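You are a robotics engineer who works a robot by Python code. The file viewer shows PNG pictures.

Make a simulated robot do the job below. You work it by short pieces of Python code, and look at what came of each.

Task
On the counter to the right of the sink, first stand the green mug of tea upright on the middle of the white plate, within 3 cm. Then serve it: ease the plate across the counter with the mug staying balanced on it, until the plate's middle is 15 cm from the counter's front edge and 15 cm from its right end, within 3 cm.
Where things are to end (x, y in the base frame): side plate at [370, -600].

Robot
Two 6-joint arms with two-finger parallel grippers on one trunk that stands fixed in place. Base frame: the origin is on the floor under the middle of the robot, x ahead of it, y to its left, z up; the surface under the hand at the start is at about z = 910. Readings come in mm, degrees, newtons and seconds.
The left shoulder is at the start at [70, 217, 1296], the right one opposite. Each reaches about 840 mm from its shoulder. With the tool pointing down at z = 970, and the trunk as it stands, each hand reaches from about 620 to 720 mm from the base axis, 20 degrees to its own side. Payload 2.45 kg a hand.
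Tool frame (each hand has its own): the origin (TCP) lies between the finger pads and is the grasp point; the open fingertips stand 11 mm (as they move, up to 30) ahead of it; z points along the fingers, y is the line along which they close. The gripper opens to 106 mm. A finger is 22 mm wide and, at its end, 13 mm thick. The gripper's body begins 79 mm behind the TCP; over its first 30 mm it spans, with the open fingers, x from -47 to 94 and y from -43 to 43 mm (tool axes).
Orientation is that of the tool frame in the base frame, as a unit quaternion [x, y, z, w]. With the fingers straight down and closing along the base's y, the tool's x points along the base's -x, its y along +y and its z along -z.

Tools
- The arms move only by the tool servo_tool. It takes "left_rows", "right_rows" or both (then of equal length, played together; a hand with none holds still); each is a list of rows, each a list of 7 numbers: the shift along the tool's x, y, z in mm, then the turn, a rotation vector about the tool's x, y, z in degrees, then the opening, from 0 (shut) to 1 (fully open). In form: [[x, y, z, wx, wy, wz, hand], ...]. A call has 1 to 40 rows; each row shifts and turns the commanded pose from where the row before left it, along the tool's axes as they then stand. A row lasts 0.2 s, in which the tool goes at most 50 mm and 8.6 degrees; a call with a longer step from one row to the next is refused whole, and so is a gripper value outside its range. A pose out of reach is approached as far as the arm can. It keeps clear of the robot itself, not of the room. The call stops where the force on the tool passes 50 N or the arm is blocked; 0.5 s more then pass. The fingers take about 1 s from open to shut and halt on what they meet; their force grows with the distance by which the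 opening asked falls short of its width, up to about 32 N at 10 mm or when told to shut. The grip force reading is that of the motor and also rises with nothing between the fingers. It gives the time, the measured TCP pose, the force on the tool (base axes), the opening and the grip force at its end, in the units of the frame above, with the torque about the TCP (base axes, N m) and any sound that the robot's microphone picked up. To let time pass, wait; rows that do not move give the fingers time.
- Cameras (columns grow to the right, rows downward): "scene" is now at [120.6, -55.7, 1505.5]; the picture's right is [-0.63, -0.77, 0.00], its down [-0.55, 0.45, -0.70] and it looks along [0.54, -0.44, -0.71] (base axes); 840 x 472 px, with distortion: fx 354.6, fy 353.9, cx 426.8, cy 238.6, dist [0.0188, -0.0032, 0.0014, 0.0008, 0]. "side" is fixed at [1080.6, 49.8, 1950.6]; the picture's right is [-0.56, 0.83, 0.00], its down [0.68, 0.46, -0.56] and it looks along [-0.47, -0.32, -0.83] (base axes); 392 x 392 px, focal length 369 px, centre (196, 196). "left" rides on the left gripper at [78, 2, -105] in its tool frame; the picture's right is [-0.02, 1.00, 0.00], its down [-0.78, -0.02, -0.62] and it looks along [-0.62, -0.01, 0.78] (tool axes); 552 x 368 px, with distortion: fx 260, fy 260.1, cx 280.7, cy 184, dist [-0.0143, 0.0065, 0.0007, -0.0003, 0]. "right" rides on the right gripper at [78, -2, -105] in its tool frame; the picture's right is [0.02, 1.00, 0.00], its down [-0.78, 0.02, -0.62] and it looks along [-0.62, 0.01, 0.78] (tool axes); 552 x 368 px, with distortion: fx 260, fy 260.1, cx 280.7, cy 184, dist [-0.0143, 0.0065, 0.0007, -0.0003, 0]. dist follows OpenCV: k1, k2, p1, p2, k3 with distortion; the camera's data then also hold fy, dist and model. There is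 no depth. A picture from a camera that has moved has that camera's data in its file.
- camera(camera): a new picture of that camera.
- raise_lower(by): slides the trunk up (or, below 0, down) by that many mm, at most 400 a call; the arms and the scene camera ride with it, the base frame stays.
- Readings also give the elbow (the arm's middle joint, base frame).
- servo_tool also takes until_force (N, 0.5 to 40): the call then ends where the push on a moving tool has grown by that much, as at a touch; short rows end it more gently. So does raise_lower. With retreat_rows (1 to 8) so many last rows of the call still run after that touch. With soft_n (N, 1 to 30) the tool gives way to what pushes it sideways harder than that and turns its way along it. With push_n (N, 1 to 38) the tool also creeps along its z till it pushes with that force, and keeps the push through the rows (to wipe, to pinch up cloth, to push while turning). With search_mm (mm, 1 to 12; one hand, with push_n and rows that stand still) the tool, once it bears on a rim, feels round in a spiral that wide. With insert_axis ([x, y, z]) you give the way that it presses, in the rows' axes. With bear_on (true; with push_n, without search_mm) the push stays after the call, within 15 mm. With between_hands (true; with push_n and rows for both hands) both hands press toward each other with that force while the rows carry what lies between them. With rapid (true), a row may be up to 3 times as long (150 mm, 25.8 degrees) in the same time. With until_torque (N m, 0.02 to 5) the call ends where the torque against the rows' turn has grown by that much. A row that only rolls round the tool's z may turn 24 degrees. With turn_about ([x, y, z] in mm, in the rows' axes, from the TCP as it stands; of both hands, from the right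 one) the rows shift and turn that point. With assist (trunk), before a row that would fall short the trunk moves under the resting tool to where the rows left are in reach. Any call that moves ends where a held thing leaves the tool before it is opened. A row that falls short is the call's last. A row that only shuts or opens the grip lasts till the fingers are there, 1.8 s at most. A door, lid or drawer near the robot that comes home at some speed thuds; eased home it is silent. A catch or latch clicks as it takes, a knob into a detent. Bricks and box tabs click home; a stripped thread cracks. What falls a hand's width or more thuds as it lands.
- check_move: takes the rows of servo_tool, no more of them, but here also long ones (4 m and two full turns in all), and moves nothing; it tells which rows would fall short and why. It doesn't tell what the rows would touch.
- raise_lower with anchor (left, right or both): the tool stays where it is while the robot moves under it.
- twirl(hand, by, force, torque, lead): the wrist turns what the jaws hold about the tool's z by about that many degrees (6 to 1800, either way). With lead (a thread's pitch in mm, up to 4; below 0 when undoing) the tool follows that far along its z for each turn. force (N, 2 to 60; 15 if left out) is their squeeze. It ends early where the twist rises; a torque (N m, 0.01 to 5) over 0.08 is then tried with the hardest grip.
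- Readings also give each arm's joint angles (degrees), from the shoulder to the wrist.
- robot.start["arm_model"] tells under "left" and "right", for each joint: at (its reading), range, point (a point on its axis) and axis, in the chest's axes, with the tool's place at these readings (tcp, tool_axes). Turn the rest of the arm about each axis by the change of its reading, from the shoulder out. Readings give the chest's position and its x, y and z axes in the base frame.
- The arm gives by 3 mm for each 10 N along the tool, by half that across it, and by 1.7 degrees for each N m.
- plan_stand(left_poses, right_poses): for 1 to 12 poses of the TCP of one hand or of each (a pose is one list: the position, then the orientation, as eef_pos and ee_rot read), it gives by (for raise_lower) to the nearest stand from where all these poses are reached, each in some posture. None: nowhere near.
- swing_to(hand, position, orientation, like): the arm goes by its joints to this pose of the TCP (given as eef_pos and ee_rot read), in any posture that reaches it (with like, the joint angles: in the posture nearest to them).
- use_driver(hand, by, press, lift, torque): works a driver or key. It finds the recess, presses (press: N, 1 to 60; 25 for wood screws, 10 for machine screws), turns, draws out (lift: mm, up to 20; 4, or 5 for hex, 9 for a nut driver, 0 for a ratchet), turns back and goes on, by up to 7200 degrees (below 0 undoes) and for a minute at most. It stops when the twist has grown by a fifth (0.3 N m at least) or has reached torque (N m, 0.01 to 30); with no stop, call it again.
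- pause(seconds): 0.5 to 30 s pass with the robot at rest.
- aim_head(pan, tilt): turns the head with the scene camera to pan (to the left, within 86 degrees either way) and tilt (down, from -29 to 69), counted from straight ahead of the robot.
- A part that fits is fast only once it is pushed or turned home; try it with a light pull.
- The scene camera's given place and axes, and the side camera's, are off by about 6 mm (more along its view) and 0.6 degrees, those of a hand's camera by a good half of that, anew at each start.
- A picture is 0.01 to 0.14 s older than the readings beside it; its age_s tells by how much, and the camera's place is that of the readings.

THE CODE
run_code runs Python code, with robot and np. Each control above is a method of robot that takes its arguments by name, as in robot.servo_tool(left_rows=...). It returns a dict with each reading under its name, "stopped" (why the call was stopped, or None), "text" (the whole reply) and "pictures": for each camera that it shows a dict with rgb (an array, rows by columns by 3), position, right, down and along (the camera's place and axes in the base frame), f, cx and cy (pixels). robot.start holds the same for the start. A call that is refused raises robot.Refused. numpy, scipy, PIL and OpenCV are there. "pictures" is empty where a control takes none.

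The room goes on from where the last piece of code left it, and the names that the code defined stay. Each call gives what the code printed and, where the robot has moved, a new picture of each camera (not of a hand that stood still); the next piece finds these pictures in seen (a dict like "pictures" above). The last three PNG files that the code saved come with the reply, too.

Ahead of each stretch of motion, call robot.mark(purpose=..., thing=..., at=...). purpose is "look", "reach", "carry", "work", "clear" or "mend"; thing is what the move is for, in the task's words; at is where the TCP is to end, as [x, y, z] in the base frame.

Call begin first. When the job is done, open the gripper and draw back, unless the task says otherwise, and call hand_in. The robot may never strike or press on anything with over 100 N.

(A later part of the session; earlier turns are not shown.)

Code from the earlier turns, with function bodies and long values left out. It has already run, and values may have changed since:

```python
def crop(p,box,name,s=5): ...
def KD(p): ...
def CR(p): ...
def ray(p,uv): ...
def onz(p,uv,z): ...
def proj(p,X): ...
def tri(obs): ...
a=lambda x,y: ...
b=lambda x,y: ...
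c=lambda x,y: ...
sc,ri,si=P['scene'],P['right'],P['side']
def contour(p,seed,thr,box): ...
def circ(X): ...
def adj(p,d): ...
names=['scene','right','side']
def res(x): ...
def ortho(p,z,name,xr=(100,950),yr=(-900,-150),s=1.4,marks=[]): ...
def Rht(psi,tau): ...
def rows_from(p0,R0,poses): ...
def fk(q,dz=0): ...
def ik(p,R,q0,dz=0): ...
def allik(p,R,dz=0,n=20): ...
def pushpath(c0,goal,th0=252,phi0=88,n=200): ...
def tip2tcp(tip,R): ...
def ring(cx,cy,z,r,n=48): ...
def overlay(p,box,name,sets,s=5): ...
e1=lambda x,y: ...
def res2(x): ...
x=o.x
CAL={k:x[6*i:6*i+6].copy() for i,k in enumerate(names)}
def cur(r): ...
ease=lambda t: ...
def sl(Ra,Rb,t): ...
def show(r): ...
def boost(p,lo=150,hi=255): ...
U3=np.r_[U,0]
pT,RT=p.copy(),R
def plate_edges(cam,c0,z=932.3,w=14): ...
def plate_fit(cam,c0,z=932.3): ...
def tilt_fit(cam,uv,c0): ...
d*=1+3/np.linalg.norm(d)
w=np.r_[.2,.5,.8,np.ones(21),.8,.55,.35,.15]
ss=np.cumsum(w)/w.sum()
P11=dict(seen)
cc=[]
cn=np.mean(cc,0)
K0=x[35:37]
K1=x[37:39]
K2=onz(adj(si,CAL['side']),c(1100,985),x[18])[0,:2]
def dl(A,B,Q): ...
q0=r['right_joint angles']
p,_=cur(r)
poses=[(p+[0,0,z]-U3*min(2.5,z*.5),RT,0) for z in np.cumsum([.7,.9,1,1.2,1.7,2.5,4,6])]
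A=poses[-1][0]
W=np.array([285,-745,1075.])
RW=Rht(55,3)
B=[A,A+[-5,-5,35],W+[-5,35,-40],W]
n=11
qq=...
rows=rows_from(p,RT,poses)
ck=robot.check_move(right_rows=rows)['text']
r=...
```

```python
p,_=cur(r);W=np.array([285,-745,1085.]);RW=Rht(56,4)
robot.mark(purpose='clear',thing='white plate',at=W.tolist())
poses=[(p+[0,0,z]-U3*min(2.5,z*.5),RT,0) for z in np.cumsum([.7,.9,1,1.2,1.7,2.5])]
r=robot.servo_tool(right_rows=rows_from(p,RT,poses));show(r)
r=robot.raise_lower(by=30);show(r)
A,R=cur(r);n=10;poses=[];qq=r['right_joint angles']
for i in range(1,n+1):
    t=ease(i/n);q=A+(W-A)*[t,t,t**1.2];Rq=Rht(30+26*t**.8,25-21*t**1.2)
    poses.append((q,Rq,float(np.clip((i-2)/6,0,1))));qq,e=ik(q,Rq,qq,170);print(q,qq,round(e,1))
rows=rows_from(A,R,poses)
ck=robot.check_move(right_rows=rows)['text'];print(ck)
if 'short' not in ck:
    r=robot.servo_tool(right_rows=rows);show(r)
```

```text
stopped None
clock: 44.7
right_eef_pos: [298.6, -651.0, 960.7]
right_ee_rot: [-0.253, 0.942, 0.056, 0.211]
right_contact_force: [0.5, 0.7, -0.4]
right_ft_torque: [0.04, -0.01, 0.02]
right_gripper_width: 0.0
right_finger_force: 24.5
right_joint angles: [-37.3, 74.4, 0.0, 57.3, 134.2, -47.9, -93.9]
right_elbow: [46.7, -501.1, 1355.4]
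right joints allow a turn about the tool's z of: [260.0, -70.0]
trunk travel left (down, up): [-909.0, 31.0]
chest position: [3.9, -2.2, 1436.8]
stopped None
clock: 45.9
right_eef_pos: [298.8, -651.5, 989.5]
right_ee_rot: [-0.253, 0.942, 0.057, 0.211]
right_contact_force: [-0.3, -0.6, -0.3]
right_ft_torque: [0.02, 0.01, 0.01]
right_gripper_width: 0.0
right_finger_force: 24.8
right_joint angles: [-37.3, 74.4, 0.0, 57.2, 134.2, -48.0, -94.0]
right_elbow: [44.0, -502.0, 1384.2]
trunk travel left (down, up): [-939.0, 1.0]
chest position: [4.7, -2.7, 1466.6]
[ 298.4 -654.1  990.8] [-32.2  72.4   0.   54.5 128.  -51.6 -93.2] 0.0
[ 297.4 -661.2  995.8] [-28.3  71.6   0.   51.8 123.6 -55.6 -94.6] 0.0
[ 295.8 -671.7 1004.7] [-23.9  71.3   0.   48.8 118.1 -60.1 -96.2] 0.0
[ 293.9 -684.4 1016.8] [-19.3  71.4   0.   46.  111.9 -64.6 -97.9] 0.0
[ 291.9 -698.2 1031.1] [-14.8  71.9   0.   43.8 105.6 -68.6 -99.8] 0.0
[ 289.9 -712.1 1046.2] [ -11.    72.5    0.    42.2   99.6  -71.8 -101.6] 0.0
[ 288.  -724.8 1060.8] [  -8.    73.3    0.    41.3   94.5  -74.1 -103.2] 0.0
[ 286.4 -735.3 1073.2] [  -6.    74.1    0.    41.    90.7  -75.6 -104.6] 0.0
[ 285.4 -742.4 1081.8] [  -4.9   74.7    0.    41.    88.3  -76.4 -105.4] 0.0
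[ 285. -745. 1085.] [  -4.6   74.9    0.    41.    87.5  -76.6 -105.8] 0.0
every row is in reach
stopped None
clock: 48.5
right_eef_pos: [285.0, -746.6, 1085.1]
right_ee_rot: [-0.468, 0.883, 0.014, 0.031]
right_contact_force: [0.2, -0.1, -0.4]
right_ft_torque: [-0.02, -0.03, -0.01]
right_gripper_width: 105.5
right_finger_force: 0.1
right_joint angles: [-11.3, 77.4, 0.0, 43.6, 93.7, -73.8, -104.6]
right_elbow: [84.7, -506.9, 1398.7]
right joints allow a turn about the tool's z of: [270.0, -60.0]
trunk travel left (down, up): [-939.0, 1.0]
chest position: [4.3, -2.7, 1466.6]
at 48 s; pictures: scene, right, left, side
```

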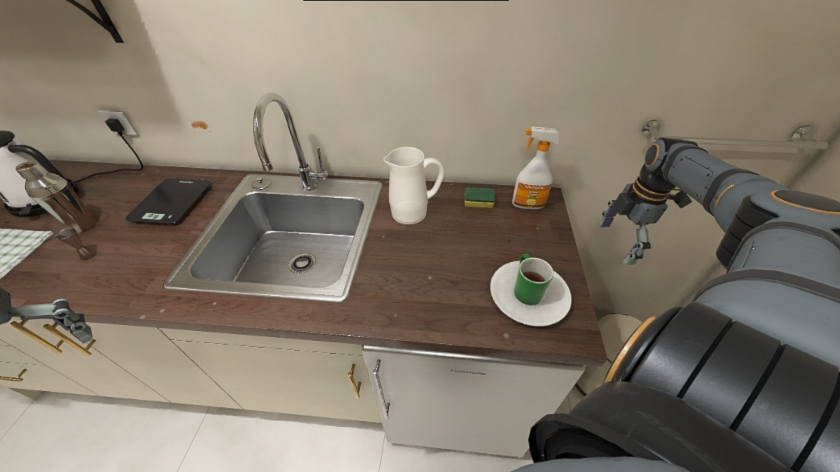

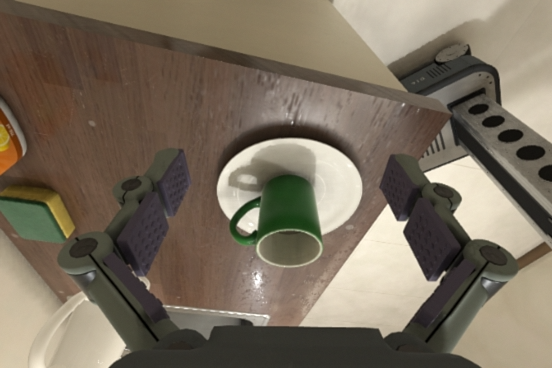

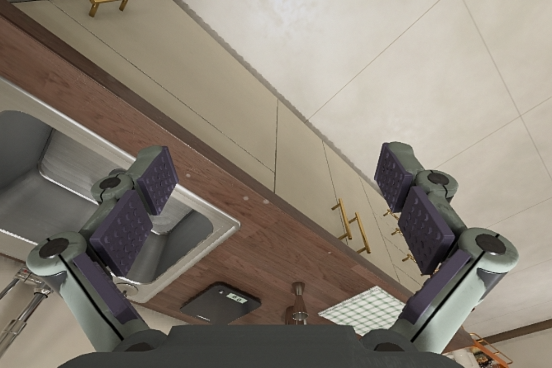

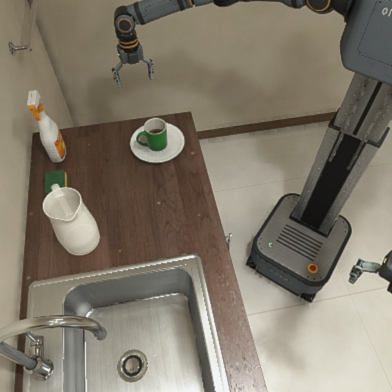

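```python
P12=dict(seen);cc=[]
for k in names:
    cam=adj(P12[k],CAL[k]);f=plate_fit(cam,[371,-598]);print(k,f[:3],tilt_fit(cam,f[3],f[0][:2]));cc.append(f[0][:2])
cn=np.mean(cc,0);print(cn,'front',dl(K0,K2,cn),'right end',dl(K0,K1,cn))
overlay(adj(P12['scene'],CAL['scene']),(460,230,620,375),'a.png',[ring(*cn,932.3,100.5),ring(*cn,1015.5,41)],6)
overlay(adj(P12['right'],CAL['right']),(200,120,380,285),'b.png',[ring(*cn,932.3,100.5),ring(*cn,1015.5,41)],5)
```

```text
scene (array([ 371.8, -596.4,  100.4]), 104, 0.2563760509976589) (array([ 371.1, -595.2,  934.1]), array([-0.5,  0.1]))
right (array([ 373.1, -592.2,  101.1]), 91, 0.1363756217762102) (array([ 371.4, -594.8,  935.3]), array([-0.2,  0.2]))
side (array([ 371.4, -597.1,  101.1]), 102, 0.4136057480100135) (array([ 378.1, -591.1,  941.8]), array([ 0.5, -0.1]))
[ 372.1 -595.3] front 155.381777170684 right end 158.04350927681583
at 48 s; pictures: a.png, b.png
```

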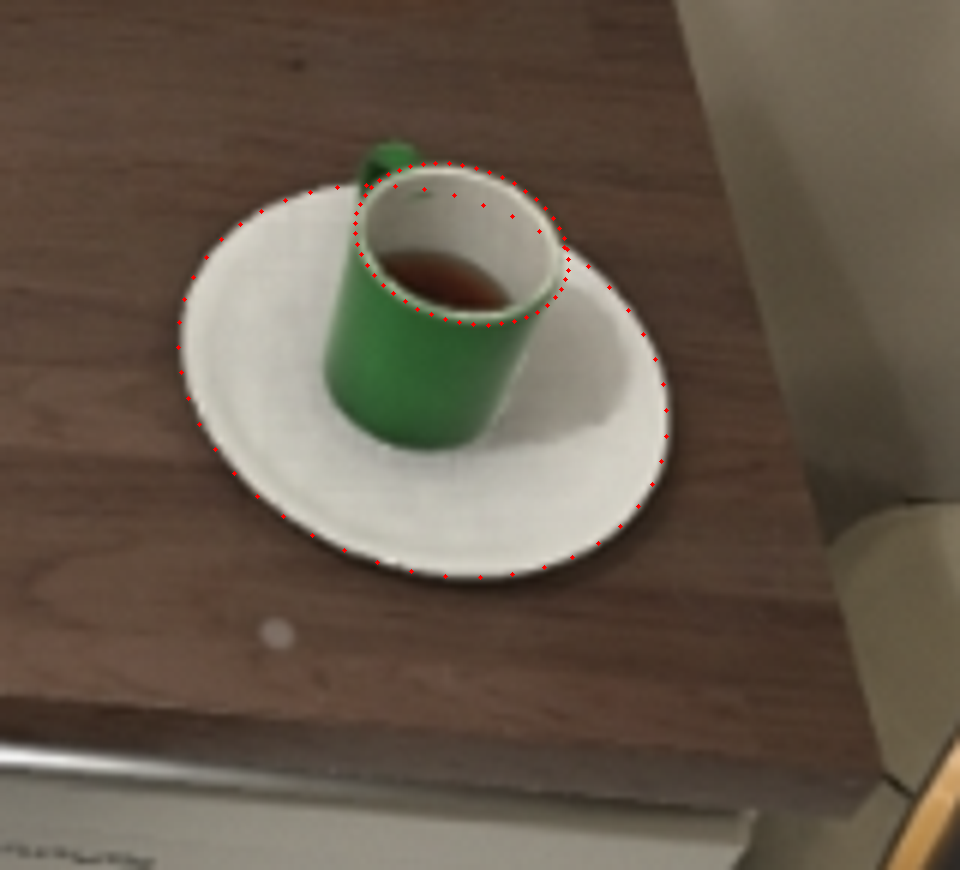

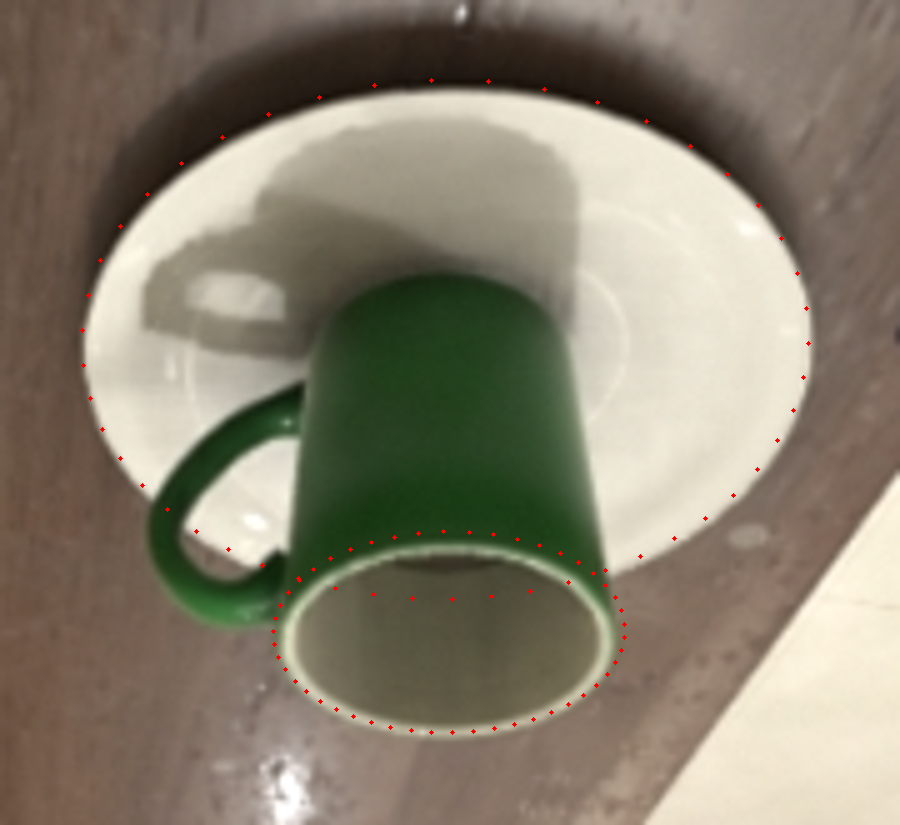

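Request:
hand_in()

```text
Handed in.
```

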